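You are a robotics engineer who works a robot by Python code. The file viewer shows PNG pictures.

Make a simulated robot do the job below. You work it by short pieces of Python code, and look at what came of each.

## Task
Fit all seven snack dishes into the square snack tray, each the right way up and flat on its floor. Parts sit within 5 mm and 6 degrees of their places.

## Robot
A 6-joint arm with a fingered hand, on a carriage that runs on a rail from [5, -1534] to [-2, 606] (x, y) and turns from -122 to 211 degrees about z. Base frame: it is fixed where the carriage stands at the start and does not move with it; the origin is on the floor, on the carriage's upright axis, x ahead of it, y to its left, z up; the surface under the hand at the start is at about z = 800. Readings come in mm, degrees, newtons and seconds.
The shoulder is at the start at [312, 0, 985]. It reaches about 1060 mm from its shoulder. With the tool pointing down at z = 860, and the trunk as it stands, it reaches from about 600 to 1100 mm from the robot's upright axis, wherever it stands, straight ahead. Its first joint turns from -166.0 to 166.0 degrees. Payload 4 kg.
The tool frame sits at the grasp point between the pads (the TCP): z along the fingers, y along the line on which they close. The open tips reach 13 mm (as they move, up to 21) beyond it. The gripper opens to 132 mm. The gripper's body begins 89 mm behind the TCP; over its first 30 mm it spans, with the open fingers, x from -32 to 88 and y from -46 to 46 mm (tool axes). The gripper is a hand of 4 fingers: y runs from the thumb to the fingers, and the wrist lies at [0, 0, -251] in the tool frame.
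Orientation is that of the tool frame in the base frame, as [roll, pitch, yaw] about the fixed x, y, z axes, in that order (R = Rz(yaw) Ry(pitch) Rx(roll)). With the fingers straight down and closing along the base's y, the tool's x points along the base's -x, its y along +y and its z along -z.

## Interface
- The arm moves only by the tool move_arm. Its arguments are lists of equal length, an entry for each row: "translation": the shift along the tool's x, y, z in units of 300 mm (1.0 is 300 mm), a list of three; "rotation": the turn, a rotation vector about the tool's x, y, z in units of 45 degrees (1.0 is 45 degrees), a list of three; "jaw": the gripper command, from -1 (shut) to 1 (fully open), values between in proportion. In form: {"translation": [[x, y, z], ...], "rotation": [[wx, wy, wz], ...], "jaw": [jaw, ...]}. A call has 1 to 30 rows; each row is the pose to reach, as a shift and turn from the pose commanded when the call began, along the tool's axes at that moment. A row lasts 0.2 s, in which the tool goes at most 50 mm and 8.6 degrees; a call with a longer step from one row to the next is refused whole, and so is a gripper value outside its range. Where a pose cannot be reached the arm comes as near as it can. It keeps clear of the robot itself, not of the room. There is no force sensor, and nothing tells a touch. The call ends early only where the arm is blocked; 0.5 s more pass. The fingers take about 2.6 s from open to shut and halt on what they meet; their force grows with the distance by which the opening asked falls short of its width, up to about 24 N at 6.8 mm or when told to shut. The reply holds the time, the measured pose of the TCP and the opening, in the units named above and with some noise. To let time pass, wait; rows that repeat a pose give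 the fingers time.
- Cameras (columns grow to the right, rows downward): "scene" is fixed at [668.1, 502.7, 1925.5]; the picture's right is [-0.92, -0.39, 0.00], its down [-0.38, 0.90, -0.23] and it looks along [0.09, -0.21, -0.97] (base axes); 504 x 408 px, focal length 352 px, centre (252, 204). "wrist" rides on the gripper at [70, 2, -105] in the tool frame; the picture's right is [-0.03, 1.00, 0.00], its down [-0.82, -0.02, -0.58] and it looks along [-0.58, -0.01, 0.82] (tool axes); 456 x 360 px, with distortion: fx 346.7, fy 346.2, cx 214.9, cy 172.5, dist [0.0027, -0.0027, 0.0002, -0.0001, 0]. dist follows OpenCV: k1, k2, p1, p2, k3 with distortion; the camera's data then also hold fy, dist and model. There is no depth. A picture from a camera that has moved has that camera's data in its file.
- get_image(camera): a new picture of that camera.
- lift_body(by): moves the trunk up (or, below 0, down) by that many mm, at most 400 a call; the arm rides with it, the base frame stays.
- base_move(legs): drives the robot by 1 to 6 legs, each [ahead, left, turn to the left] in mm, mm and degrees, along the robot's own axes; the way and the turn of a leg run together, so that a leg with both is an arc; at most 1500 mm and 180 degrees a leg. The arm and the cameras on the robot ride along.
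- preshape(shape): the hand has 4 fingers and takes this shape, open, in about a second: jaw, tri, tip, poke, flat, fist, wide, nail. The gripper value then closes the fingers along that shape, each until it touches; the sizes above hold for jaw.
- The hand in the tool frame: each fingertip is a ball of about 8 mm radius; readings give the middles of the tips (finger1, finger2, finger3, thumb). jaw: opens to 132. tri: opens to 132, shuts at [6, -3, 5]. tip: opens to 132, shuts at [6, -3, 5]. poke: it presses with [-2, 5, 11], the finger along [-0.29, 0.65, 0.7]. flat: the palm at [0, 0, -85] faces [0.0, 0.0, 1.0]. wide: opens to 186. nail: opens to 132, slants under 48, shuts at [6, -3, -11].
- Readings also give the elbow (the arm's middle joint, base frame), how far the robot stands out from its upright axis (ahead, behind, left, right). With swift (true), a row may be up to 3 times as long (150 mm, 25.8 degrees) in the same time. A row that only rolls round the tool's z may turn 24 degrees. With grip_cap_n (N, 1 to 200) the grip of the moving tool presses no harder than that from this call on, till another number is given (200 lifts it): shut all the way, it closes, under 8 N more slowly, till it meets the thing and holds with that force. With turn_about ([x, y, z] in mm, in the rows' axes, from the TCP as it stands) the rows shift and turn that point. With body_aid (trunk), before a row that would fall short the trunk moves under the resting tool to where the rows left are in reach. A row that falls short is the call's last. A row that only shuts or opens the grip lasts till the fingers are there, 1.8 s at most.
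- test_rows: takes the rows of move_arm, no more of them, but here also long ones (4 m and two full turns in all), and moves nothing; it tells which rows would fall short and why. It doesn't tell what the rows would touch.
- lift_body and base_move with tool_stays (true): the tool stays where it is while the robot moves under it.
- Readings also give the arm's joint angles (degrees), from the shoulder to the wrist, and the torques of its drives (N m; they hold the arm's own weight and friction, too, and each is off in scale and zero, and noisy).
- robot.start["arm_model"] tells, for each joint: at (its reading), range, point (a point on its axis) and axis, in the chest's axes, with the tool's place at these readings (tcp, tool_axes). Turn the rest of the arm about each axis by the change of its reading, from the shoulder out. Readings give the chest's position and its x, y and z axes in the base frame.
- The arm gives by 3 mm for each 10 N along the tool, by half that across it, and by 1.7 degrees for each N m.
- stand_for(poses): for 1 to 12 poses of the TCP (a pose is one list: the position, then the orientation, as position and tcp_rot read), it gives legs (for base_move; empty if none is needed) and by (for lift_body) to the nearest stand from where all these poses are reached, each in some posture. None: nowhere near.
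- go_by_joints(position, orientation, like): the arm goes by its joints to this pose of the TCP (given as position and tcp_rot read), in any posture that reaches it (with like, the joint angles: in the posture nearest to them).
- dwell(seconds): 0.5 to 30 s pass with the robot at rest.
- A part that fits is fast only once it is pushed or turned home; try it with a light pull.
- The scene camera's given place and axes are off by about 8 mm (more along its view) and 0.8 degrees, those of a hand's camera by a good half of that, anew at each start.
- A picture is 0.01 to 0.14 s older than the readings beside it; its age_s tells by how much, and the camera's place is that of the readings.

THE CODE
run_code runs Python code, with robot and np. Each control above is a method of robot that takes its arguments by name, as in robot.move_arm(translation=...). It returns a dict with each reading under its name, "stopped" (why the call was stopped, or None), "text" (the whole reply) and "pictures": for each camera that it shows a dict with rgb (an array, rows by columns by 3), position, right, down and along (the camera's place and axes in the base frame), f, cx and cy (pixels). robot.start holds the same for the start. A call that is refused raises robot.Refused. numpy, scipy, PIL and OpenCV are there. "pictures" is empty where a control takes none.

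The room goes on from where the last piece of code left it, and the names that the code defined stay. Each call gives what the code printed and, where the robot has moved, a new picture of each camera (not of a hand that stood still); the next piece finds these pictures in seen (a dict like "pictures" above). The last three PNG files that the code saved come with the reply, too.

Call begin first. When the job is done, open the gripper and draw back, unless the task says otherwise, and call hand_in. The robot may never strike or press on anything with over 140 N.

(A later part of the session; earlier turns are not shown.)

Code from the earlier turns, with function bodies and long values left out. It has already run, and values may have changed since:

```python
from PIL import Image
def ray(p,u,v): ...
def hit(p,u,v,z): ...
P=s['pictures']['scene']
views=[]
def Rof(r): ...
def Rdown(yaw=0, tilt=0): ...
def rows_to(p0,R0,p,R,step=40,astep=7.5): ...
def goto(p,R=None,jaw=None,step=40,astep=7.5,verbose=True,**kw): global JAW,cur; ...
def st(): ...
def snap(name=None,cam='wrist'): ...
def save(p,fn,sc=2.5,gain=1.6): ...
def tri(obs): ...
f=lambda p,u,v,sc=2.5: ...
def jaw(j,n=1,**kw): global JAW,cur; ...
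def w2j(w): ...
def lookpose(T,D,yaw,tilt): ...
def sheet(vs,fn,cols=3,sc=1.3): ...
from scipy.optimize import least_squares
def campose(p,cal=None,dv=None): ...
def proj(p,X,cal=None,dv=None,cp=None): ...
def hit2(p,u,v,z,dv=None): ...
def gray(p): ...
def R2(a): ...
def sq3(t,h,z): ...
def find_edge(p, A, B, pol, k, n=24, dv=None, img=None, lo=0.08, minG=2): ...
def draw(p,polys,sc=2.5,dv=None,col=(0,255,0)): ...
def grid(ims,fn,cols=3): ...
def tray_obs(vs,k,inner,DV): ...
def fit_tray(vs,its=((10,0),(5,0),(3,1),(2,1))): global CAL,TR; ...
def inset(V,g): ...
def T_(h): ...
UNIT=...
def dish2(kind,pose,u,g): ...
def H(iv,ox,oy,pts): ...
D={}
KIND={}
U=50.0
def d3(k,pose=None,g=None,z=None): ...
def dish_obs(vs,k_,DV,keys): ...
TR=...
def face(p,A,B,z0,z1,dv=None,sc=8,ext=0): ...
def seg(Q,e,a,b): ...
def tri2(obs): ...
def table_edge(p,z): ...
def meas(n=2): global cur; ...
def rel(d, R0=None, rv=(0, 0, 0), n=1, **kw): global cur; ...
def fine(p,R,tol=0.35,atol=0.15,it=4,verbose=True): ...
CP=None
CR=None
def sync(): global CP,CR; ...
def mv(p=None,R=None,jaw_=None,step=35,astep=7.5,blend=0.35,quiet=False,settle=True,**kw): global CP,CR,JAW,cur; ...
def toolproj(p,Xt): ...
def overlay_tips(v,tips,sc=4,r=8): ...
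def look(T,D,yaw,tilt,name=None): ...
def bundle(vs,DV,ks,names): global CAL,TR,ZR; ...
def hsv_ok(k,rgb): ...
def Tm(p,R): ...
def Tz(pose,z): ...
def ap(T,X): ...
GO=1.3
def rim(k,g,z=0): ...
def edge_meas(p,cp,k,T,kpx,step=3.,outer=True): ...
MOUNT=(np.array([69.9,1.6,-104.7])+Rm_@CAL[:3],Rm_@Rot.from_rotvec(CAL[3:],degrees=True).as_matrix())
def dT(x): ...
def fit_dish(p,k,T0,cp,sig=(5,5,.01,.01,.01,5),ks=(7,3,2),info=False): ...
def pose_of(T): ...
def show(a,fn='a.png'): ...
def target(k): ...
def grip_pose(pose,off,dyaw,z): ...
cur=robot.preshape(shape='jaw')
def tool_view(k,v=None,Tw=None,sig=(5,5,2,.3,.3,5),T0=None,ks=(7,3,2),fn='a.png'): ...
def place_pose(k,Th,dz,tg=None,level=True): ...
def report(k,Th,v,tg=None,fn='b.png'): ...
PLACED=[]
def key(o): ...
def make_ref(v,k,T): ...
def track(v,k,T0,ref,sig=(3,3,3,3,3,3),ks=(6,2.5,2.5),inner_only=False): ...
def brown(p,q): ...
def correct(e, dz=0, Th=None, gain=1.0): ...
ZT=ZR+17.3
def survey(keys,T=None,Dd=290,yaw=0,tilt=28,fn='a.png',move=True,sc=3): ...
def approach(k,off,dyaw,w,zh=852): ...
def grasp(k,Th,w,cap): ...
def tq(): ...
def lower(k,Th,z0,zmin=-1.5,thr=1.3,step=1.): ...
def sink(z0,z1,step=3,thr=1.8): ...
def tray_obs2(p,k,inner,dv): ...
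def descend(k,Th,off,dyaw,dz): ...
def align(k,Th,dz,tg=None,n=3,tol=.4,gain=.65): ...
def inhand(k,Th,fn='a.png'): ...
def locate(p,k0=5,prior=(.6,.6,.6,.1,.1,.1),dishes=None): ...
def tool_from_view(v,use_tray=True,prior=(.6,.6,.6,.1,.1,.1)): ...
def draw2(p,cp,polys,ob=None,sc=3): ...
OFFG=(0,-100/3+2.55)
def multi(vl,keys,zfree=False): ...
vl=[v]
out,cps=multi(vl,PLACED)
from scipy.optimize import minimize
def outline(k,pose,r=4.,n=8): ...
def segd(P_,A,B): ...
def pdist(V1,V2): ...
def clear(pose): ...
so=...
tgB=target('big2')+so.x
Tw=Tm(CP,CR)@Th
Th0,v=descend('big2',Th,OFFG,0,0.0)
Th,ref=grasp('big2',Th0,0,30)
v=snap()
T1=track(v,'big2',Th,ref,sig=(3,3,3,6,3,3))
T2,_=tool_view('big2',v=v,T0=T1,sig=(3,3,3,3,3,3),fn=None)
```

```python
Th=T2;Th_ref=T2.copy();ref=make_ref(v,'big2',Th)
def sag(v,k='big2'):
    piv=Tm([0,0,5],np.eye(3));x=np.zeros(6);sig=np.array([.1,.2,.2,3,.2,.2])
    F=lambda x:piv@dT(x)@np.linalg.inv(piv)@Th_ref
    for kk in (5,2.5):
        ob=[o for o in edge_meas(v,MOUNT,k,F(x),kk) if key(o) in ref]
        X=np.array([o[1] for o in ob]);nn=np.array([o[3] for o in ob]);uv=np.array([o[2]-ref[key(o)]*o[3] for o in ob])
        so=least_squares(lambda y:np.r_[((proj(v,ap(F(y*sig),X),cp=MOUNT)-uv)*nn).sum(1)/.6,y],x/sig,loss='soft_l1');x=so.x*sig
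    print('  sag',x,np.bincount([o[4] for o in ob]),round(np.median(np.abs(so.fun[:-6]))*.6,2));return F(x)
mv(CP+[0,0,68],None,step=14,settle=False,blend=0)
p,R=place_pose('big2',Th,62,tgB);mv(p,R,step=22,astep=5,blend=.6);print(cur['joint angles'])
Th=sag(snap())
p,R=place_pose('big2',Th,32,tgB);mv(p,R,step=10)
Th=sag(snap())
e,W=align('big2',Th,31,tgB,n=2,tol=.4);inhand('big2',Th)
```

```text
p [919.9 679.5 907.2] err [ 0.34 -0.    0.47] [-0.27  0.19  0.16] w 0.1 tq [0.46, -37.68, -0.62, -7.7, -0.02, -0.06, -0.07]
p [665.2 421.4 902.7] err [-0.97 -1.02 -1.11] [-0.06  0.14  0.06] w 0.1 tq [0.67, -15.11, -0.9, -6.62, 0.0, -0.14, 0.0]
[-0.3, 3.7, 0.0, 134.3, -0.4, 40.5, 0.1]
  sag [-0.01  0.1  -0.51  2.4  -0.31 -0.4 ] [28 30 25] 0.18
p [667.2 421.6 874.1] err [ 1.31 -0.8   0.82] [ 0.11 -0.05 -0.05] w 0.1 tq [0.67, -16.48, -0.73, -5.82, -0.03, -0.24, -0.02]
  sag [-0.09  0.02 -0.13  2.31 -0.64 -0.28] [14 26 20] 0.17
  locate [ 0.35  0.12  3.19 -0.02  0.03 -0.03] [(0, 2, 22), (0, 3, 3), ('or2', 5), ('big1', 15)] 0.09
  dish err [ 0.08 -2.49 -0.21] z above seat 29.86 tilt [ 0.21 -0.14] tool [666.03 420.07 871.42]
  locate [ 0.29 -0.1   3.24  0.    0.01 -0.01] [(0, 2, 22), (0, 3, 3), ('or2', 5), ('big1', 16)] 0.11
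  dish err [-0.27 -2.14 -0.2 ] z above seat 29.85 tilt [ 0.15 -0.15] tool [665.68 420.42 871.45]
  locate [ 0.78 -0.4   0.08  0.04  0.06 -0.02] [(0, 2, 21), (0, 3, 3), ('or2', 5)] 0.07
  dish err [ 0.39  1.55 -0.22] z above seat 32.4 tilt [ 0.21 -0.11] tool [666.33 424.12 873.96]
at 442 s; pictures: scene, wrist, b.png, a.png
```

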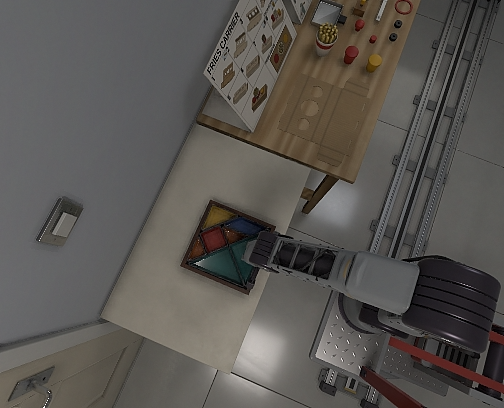

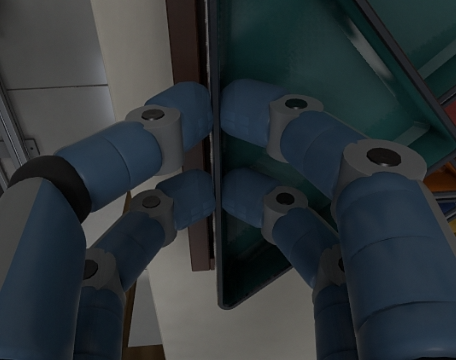

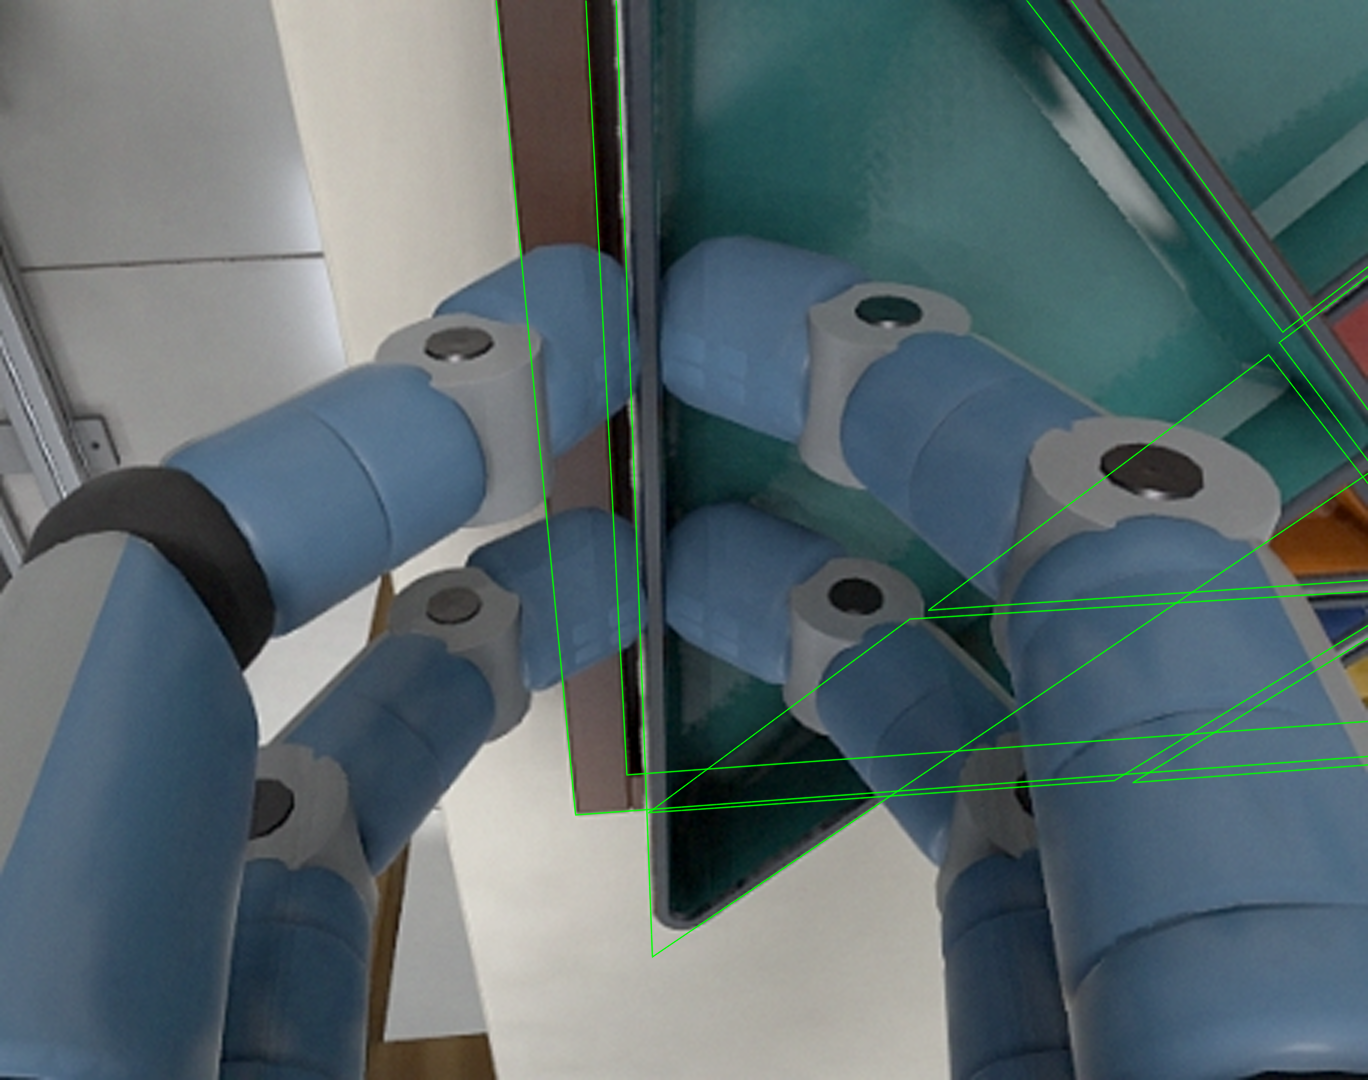

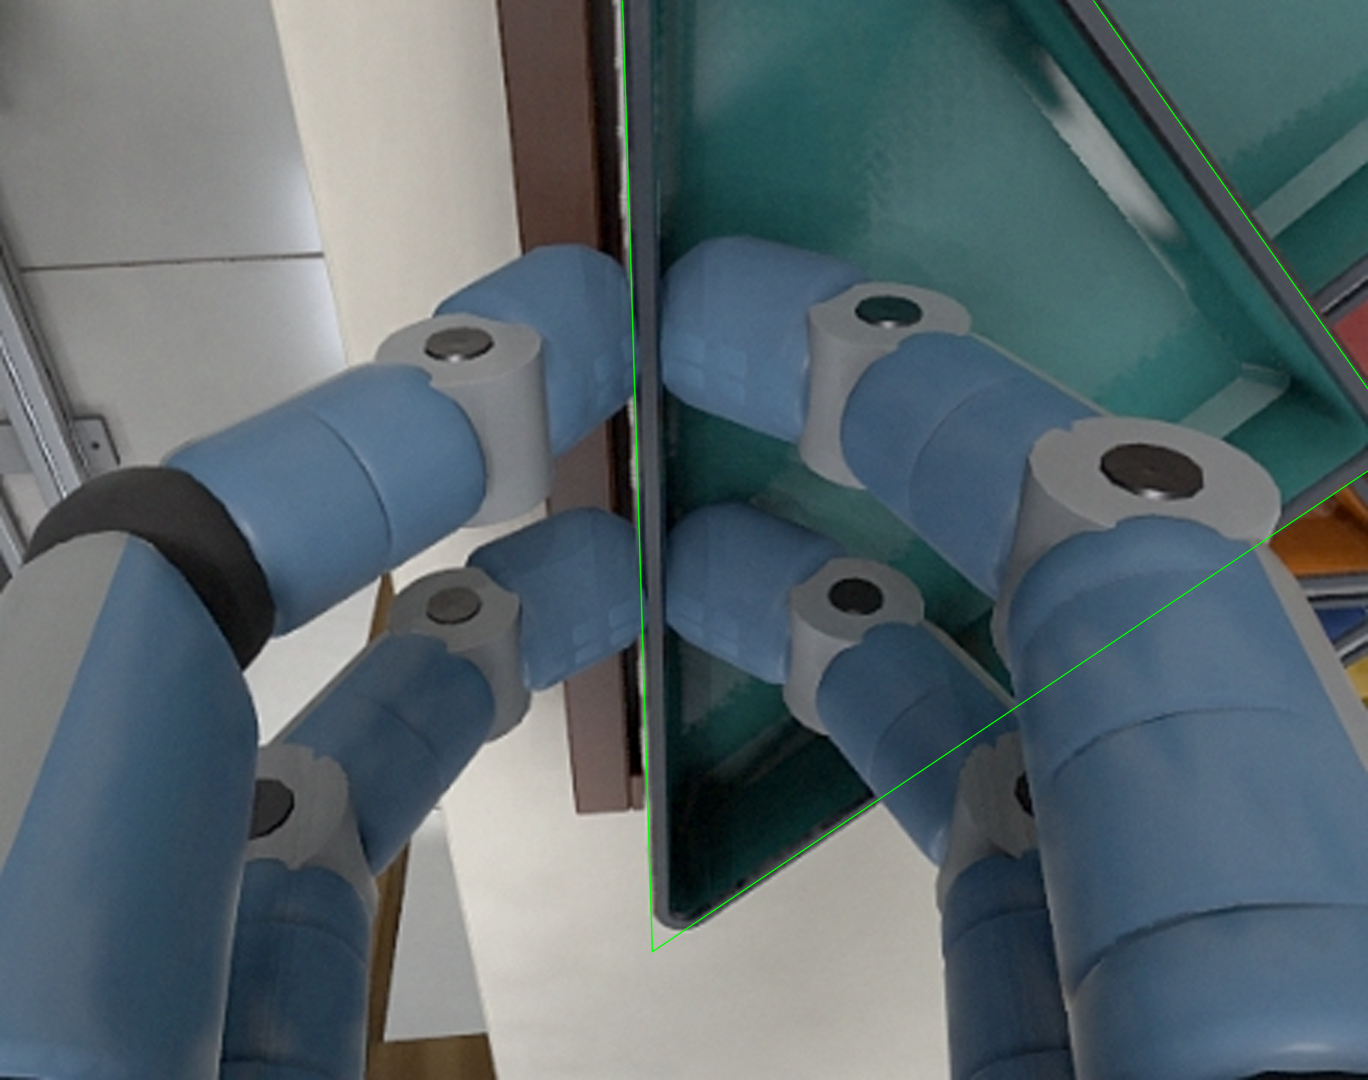

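```python
def tool_from_view(v,use_tray=True,prior=(.5,.5,.5,.1,.1,.1)):
    dv,n,e=locate(v,4,prior,[j for j in PLACED if j!='big1']);print('  locate',dv,n,round(e,2),'read',v['tcp'])
    c,Rc=campose(v,None,dv);return Tm(c,Rc)@np.linalg.inv(Tm(*MOUNT)),dv
mv(*correct(e*[.7,1,.7],-2,Th),blend=0)
Th=sag(snap())
e,W=align('big2',Th,29.5,tgB,n=2,tol=.45)
if np.abs(e[:2]).max()<.9:
    sink(W[2,3]-ZT,18,step=3,thr=1.4)
    Th=sag(snap())
    e,W=align('big2',Th,18,tgB,n=1,tol=.45);inhand('big2',Th)
```

```text
p [666.4 422.9 873.7] err [ 0.19 -0.46  0.65] [ 0.27 -0.03  0.05] w 0.1 tq [0.79, -16.17, -0.62, -5.85, 0.0, -0.25, 0.0]
  sag [-0.02 -0.04 -0.13  2.31 -0.72 -0.23] [10 26 20] 0.13
  locate [-0.49 -0.19  0.03  0.04 -0.02 -0.04] [(0, 2, 21), (0, 3, 3)] 0.09 read [666.4 422.9 873.7]
  dish err [-0.12  0.77  0.23] z above seat 30.98 tilt [ 0.02 -0.21] tool [665.9  423.02 872.64]
  locate [-0.2  -0.01 -0.01  0.   -0.03  0.01] [(0, 2, 22), (0, 3, 3)] 0.08 read [666.1 423.5 871.3]
  dish err [-0.01  0.56  0.26] z above seat 29.76 tilt [ 0.03 -0.15] tool [666.01 422.81 871.42]
  locate [-0.33 -1.67  0.12  0.17 -0.02 -0.02] [(0, 2, 22), (0, 3, 4)] 0.08 read [666.6 423.3 871.5]
  dish err [ 0.4  -0.98  0.22] z above seat 29.11 tilt [ 0.02 -0.15] tool [666.42 421.29 870.76]
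at 445 s; pictures: scene, wrist, b.png
```

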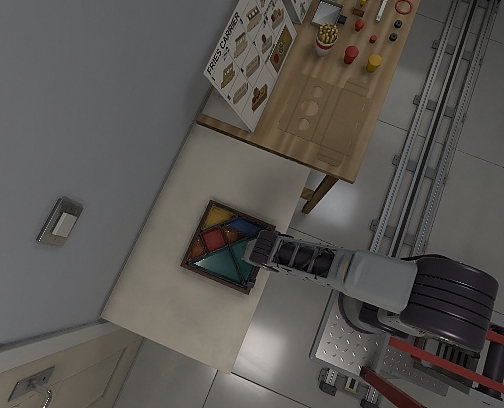

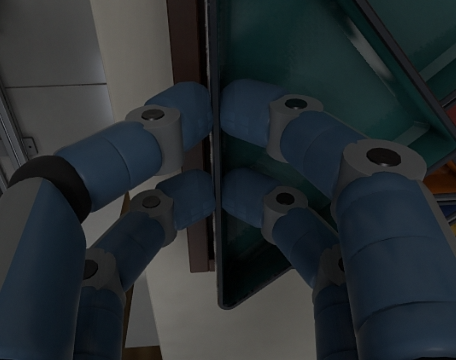

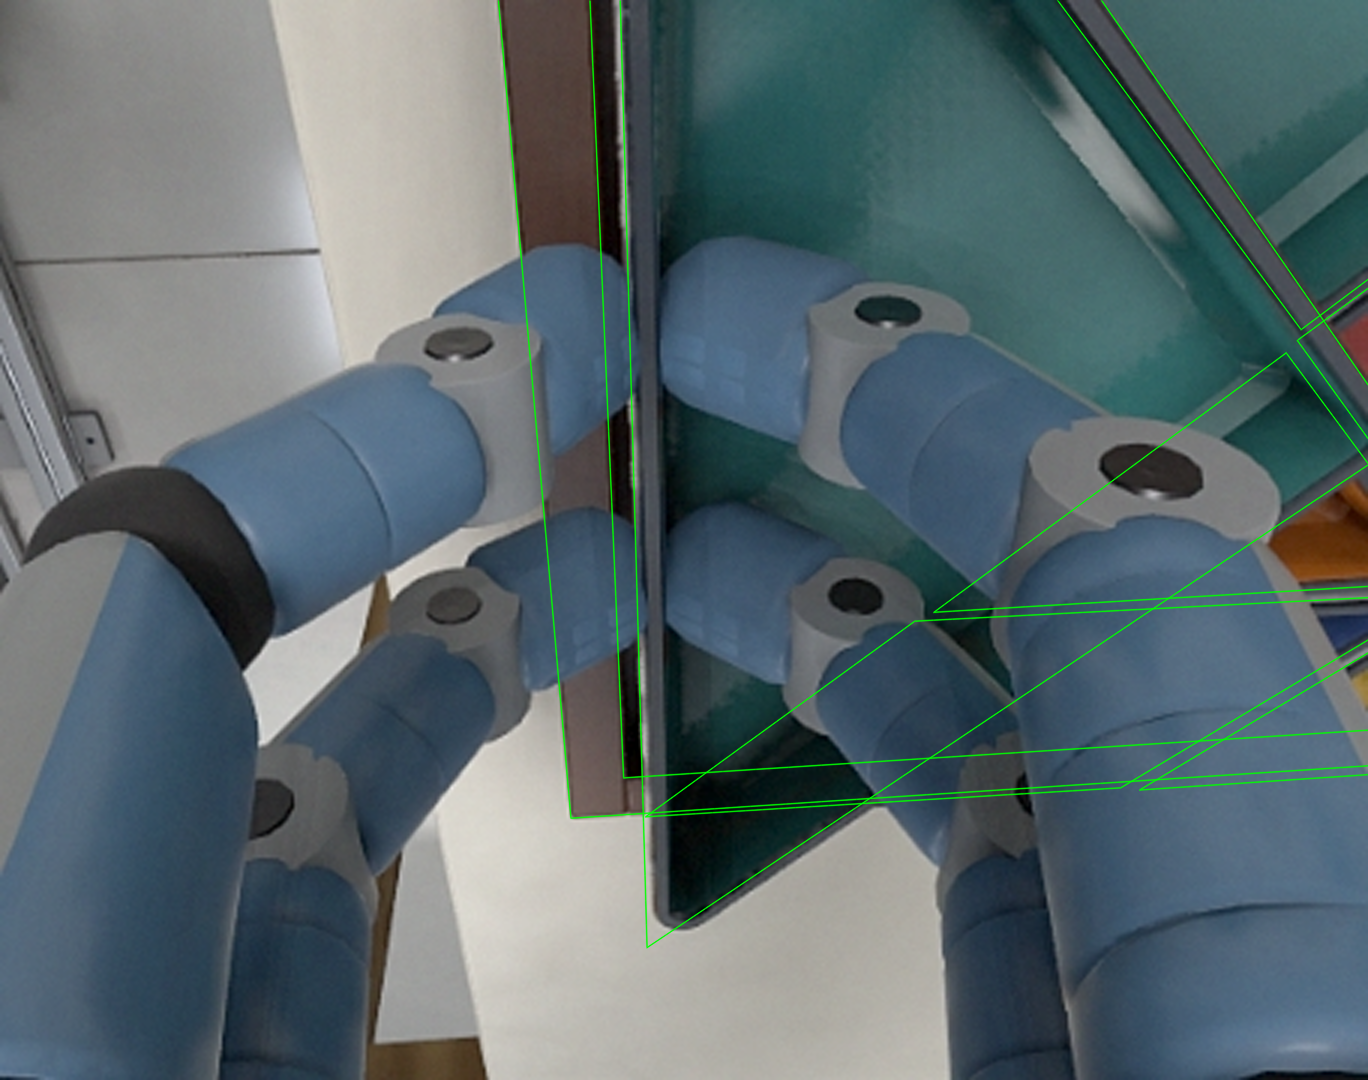

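```python
mv(*correct(np.array([.35,-.3,.15]),0,Th),blend=0,quiet=True)
sink(29,17,step=3,thr=1.4)
Th=sag(snap())
v=views[-1];e,W=report('big2',Th,v,tgB)
if np.abs(e[:2]).max()>.6: mv(*correct(e,0,Th,.6),blend=0,quiet=True)
sink(17,7,step=2,thr=1.4)
Th=sag(snap())
v=views[-1];e,W=report('big2',Th,v,tgB);inhand('big2',Th)
```

```text
dz 26 read [666.3, 421.0, 867.7] tq [0.74, -16.74, -0.83, -5.78, -0.01, -0.29, -0.03] 0.1
   dz 23 read [666.2, 422.7, 865.0] tq [1.0, -16.7, -0.84, -5.66, 0.04, -0.23, -0.07] 0.1
   dz 20 read [667.9, 422.8, 862.4] tq [0.69, -17.36, -0.83, -5.14, 0.05, -0.25, -0.12] 0.1
   dz 17 read [666.8, 423.3, 859.6] tq [0.74, -16.55, -0.98, -5.44, -0.02, -0.24, -0.04] 0.1
  sag [-0.24 -0.02 -0.29  2.53 -0.37 -0.52] [20 24 19] 0.36
  locate [-0.23 -0.18  0.04  0.03 -0.02 -0.  ] [(0, 2, 26), (0, 3, 3)] 0.06 read [666.8 423.3 859.6]
  dish err [ 0.32 -0.1   0.04] z above seat 17.56 tilt [0.16 0.38] tool [666.31 422.51 858.99]
   dz 15 read [667.2, 423.4, 856.1] tq [0.7, -16.84, -0.82, -5.37, 0.03, -0.26, -0.04] 0.1
   dz 13 read [667.1, 423.0, 855.7] tq [0.6, -17.25, -0.9, -5.38, -0.04, -0.29, -0.04] 0.1
   dz 11 read [667.4, 421.9, 853.2] tq [0.63, -17.1, -0.99, -5.25, 0.06, -0.27, -0.06] 0.1
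   dz 9 read [666.7, 421.9, 851.9] tq [0.58, -17.45, -0.7, -5.38, 0.03, -0.3, -0.06] 0.1
   dz 7 read [667.1, 421.4, 848.9] tq [0.82, -17.62, -1.05, -5.34, 0.03, -0.26, -0.03] 0.1
  sag [-0.26 -0.04 -0.02  2.4  -0.01 -0.67] [20  4 19] 0.19
  locate [ 0.19 -0.45  0.14  0.06  0.01  0.02] [(0, 2, 28), (0, 3, 3)] 0.08 read [667.1 421.4 848.9]
  dish err [-0.01 -0.7   0.2 ] z above seat 7.64 tilt [0.42 0.73] tool [665.99 421.87 849.2 ]
at 455 s; pictures: scene, wrist, b.png, a.png
```

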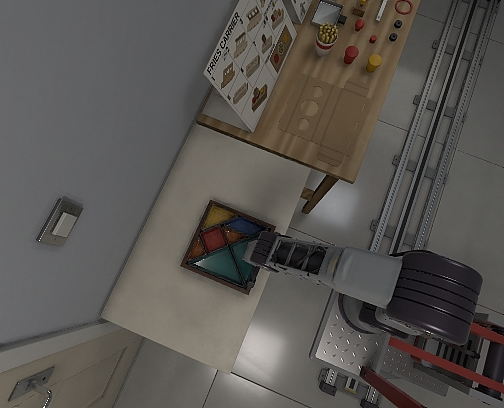

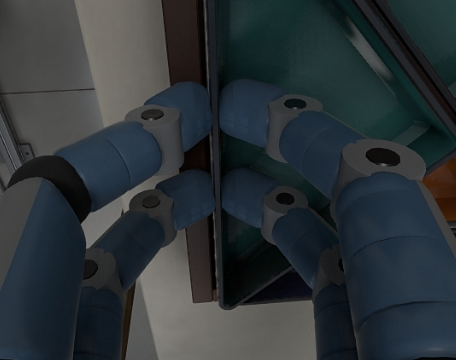

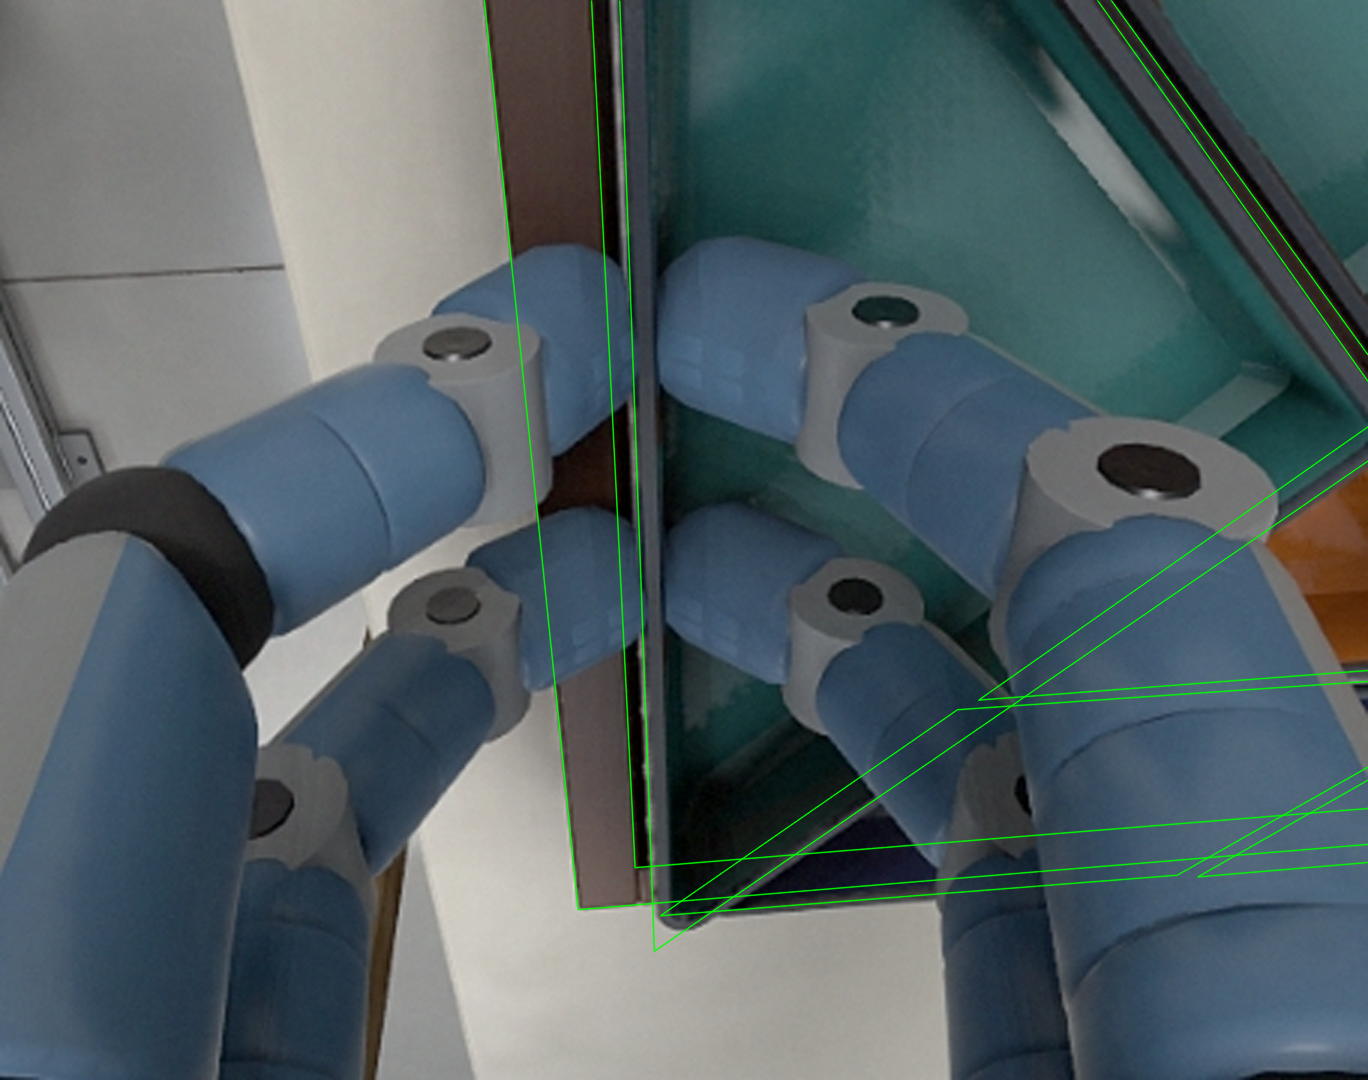

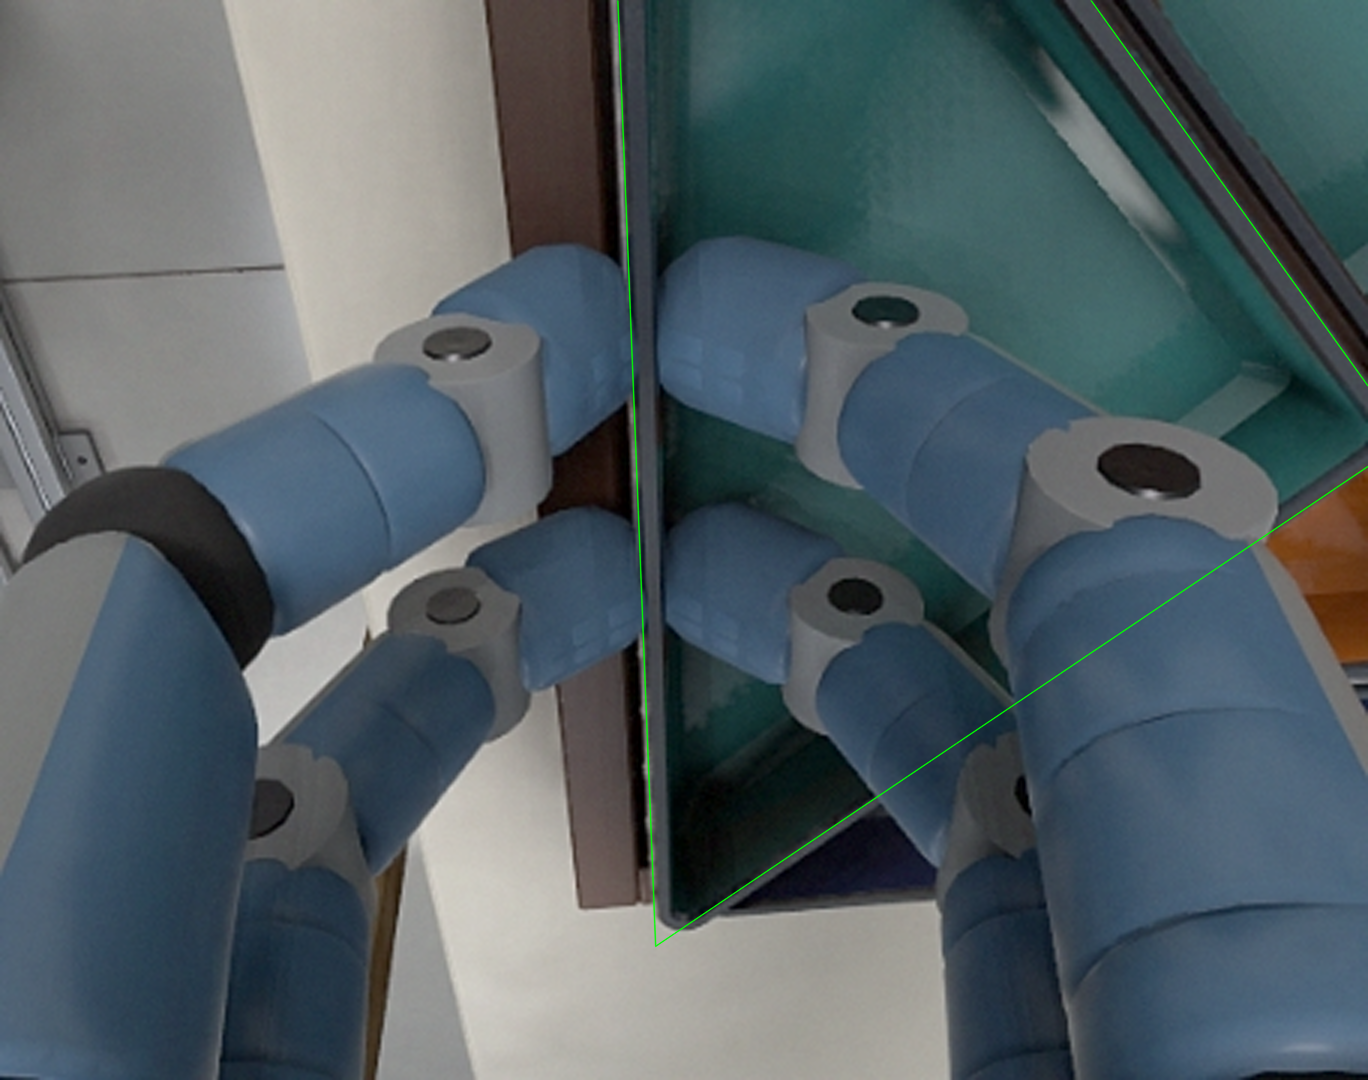

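```python
mv(CP+[0,.5,-1.5],None,blend=0,quiet=True)
(e,W),v=lower('big2',Th,6,zmin=-.5,thr=.8)
if W[2,3]-ZT<4:
    mv(CP+[0,0,0.8],None,blend=0)
    jaw(w2j(11),2);print(cur['width'])
    mv(CP+[0,0,40],None,step=8,blend=.3)
    PLACED.append('big2');D['big2']=tgB
    mv([720,423,935],Rdown(-45,10),quiet=True)
    v,cp=survey(PLACED)
```

```text
dz 5.0 read z 846.5 tq [0.67, -17.45, -0.58, -5.05, -0.03, -0.28, -0.08] 0.1
   dz 4.0 read z 844.6 tq [0.97, -17.82, -0.75, -5.09, 0.0, -0.22, -0.02] 0.1
   dz 3.0 read z 844.8 tq [0.48, -17.23, -0.84, -5.05, 0.02, -0.25, 0.0] 0.1
   dz 2.0 read z 843.9 tq [0.39, -16.68, -1.04, -4.43, 0.0, -0.16, -0.09] 0.1
  locate [ 0.55 -0.57  0.19  0.07  0.02  0.02] [(0, 2, 28), (0, 3, 3), ('blue', 10)] 0.06 read [666.1 421.8 843.9]
  dish err [-0.5  -1.67  0.2 ] z above seat 1.85 tilt [0.42 0.82] tool [666.03 420.81 843.41]
p [666.1 421.8 844.3] err [ 0.17 -1.75 -0.92] [ 0.37 -0.23  0.01] w 0.1 tq [0.84, -17.44, -0.89, -5.08, 0.0, -0.3, 0.0]
12.3
p [666.1 421.7 885. ] err [ 0.17 -1.85 -0.22] [ 0.17 -0.03 -0.08] w 11.5 tq [0.82, -14.45, -0.9, -5.48, -0.03, -0.17, -0.05]
locate [-0.22 -0.4   0.58 -0.05 -0.02  0.07] 0.1
or2 err [ 0.11 -0.05  0.07] free z -1.2 81
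or1 err [ 0.11  0.32 -0.53] free z -4.9 87
red err [-1.04 -0.06  0.33] free z -4.8 130
blue err [-0.53  0.56 -0.4 ] free z 0.2 134
yel err [-0.24 -0.53  0.23] free z -1.1 175
big1 err [ 0.38 -0.32  0.68] free z -0.4 173
big2 err [ 0.03 -0.15 -0.22] free z 0.7 160
at 470 s; pictures: scene, wrist, b.png, a.png
```

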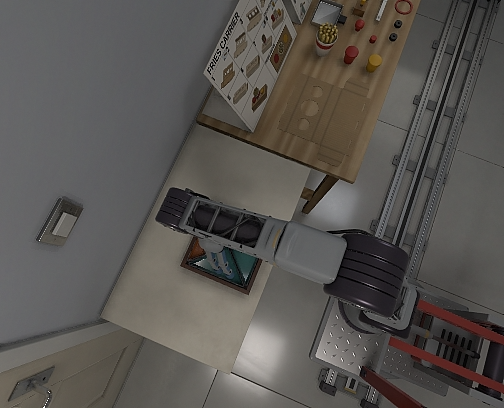

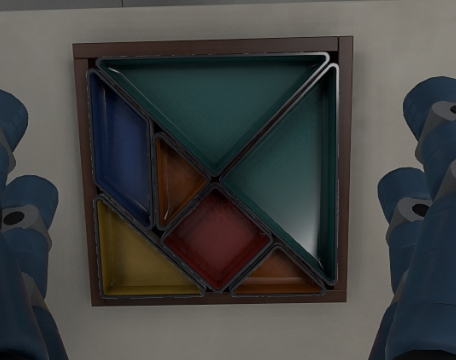

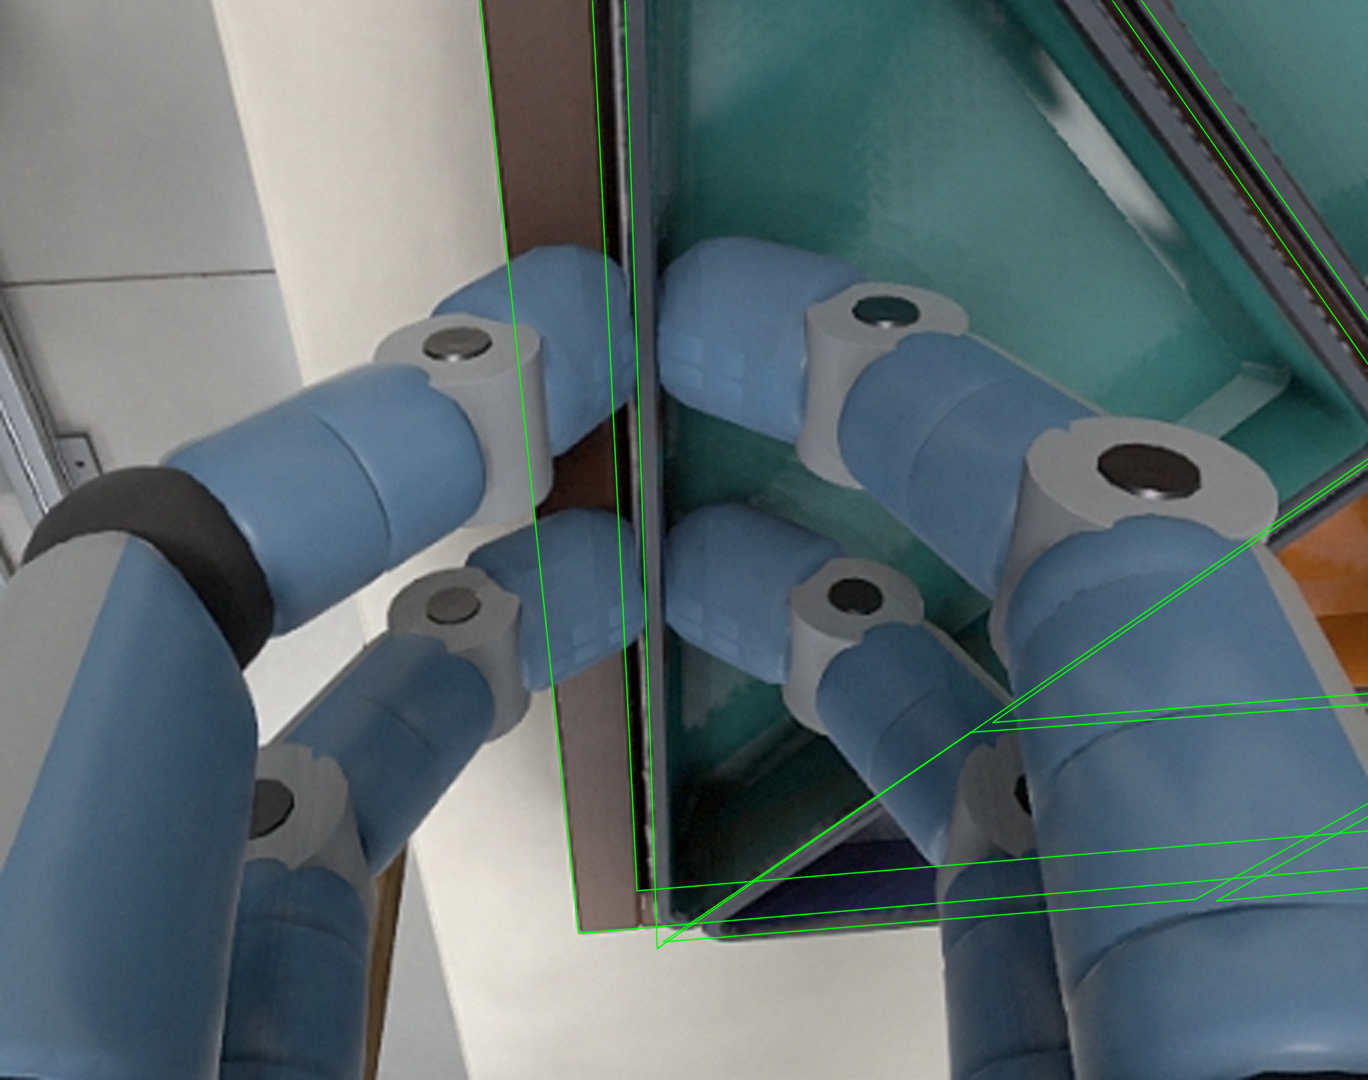

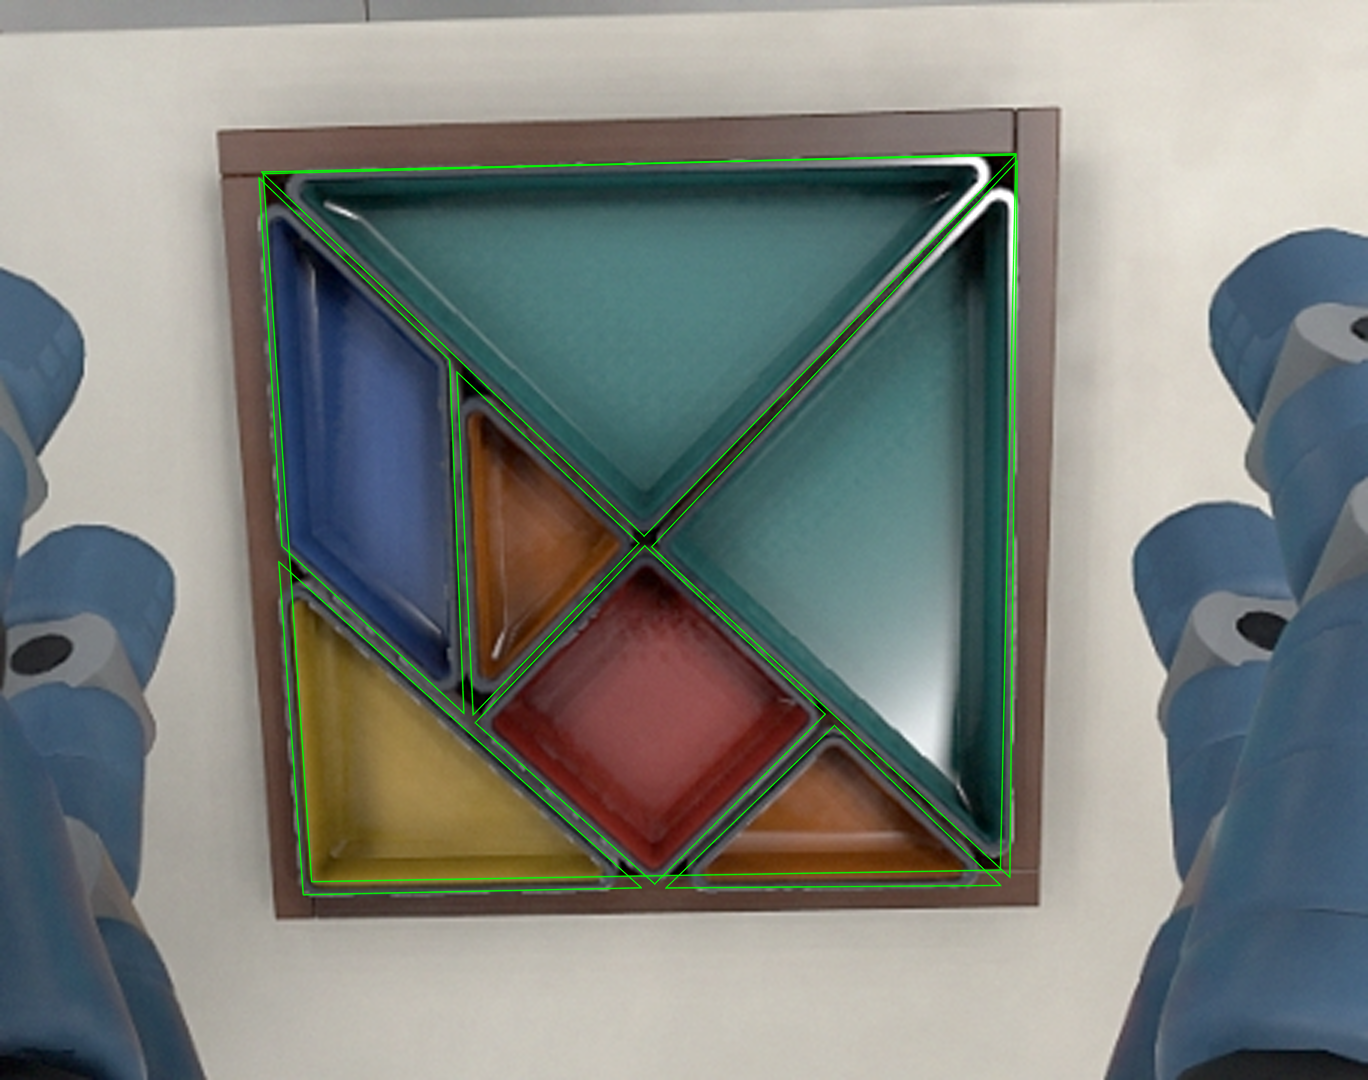

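```python
vl=[v]
for yaw,tilt,Dd in [(55,5,320),(0,-5,330),(-50,5,320),(-130,5,320),(-180,12,300)]:
    vl.append(look([760,423,835],Dd,yaw,tilt))
out,cps=multi(vl,PLACED,True)
grid([draw(v,[],2) for v in (vl[1],vl[2],vl[4],vl[5])],'a.png',2)
mv([780,440,1030],Rdown(-90,0),1.0,quiet=True)
mv([700,640,1060],Rdown(0,0),1.0)
cur=robot.dwell(seconds=2)
sc_=robot.get_image(camera='scene')['pictures']['scene']['rgb']
Image.fromarray(np.hstack([P['rgb'][:400,90:420],sc_[:400,90:420]])).resize((1650,1000),Image.LANCZOS).save('b.png')
```

```text
or2 err [-0.02 -0.14  0.14] dz 0.31 tilt [-0.71 -0.12] n 307 med 0.21
or1 err [ 0.18  0.34 -0.22] dz 0.41 tilt [1.43 0.69] n 324 med 0.35
red err [-0.86 -0.08  0.04] dz 0.09 tilt [-0.06  0.46] n 436 med 0.22
blue err [-0.58  0.42 -0.47] dz 0.25 tilt [-0.46  0.23] n 433 med 0.25
yel err [-0.39 -0.73  0.13] dz 0.25 tilt [-0.84  0.07] n 507 med 0.22
big1 err [ 0.26 -0.25  0.77] dz 0.07 tilt [-1.29 -0.27] n 632 med 0.37
big2 err [-0.18 -0.29 -0.34] dz 1.08 tilt [-2.59  0.25] n 611 med 0.44
p [ 701.1  639.1 1060.8] err [ 1.1 -0.9  0.8] [-0.2 -0.4 -0.1] w 131.3 tq [0.82, -18.41, -0.6, -7.58, 0.03, -0.1, 0.0]
at 492 s; pictures: scene, wrist, a.png, b.png
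```

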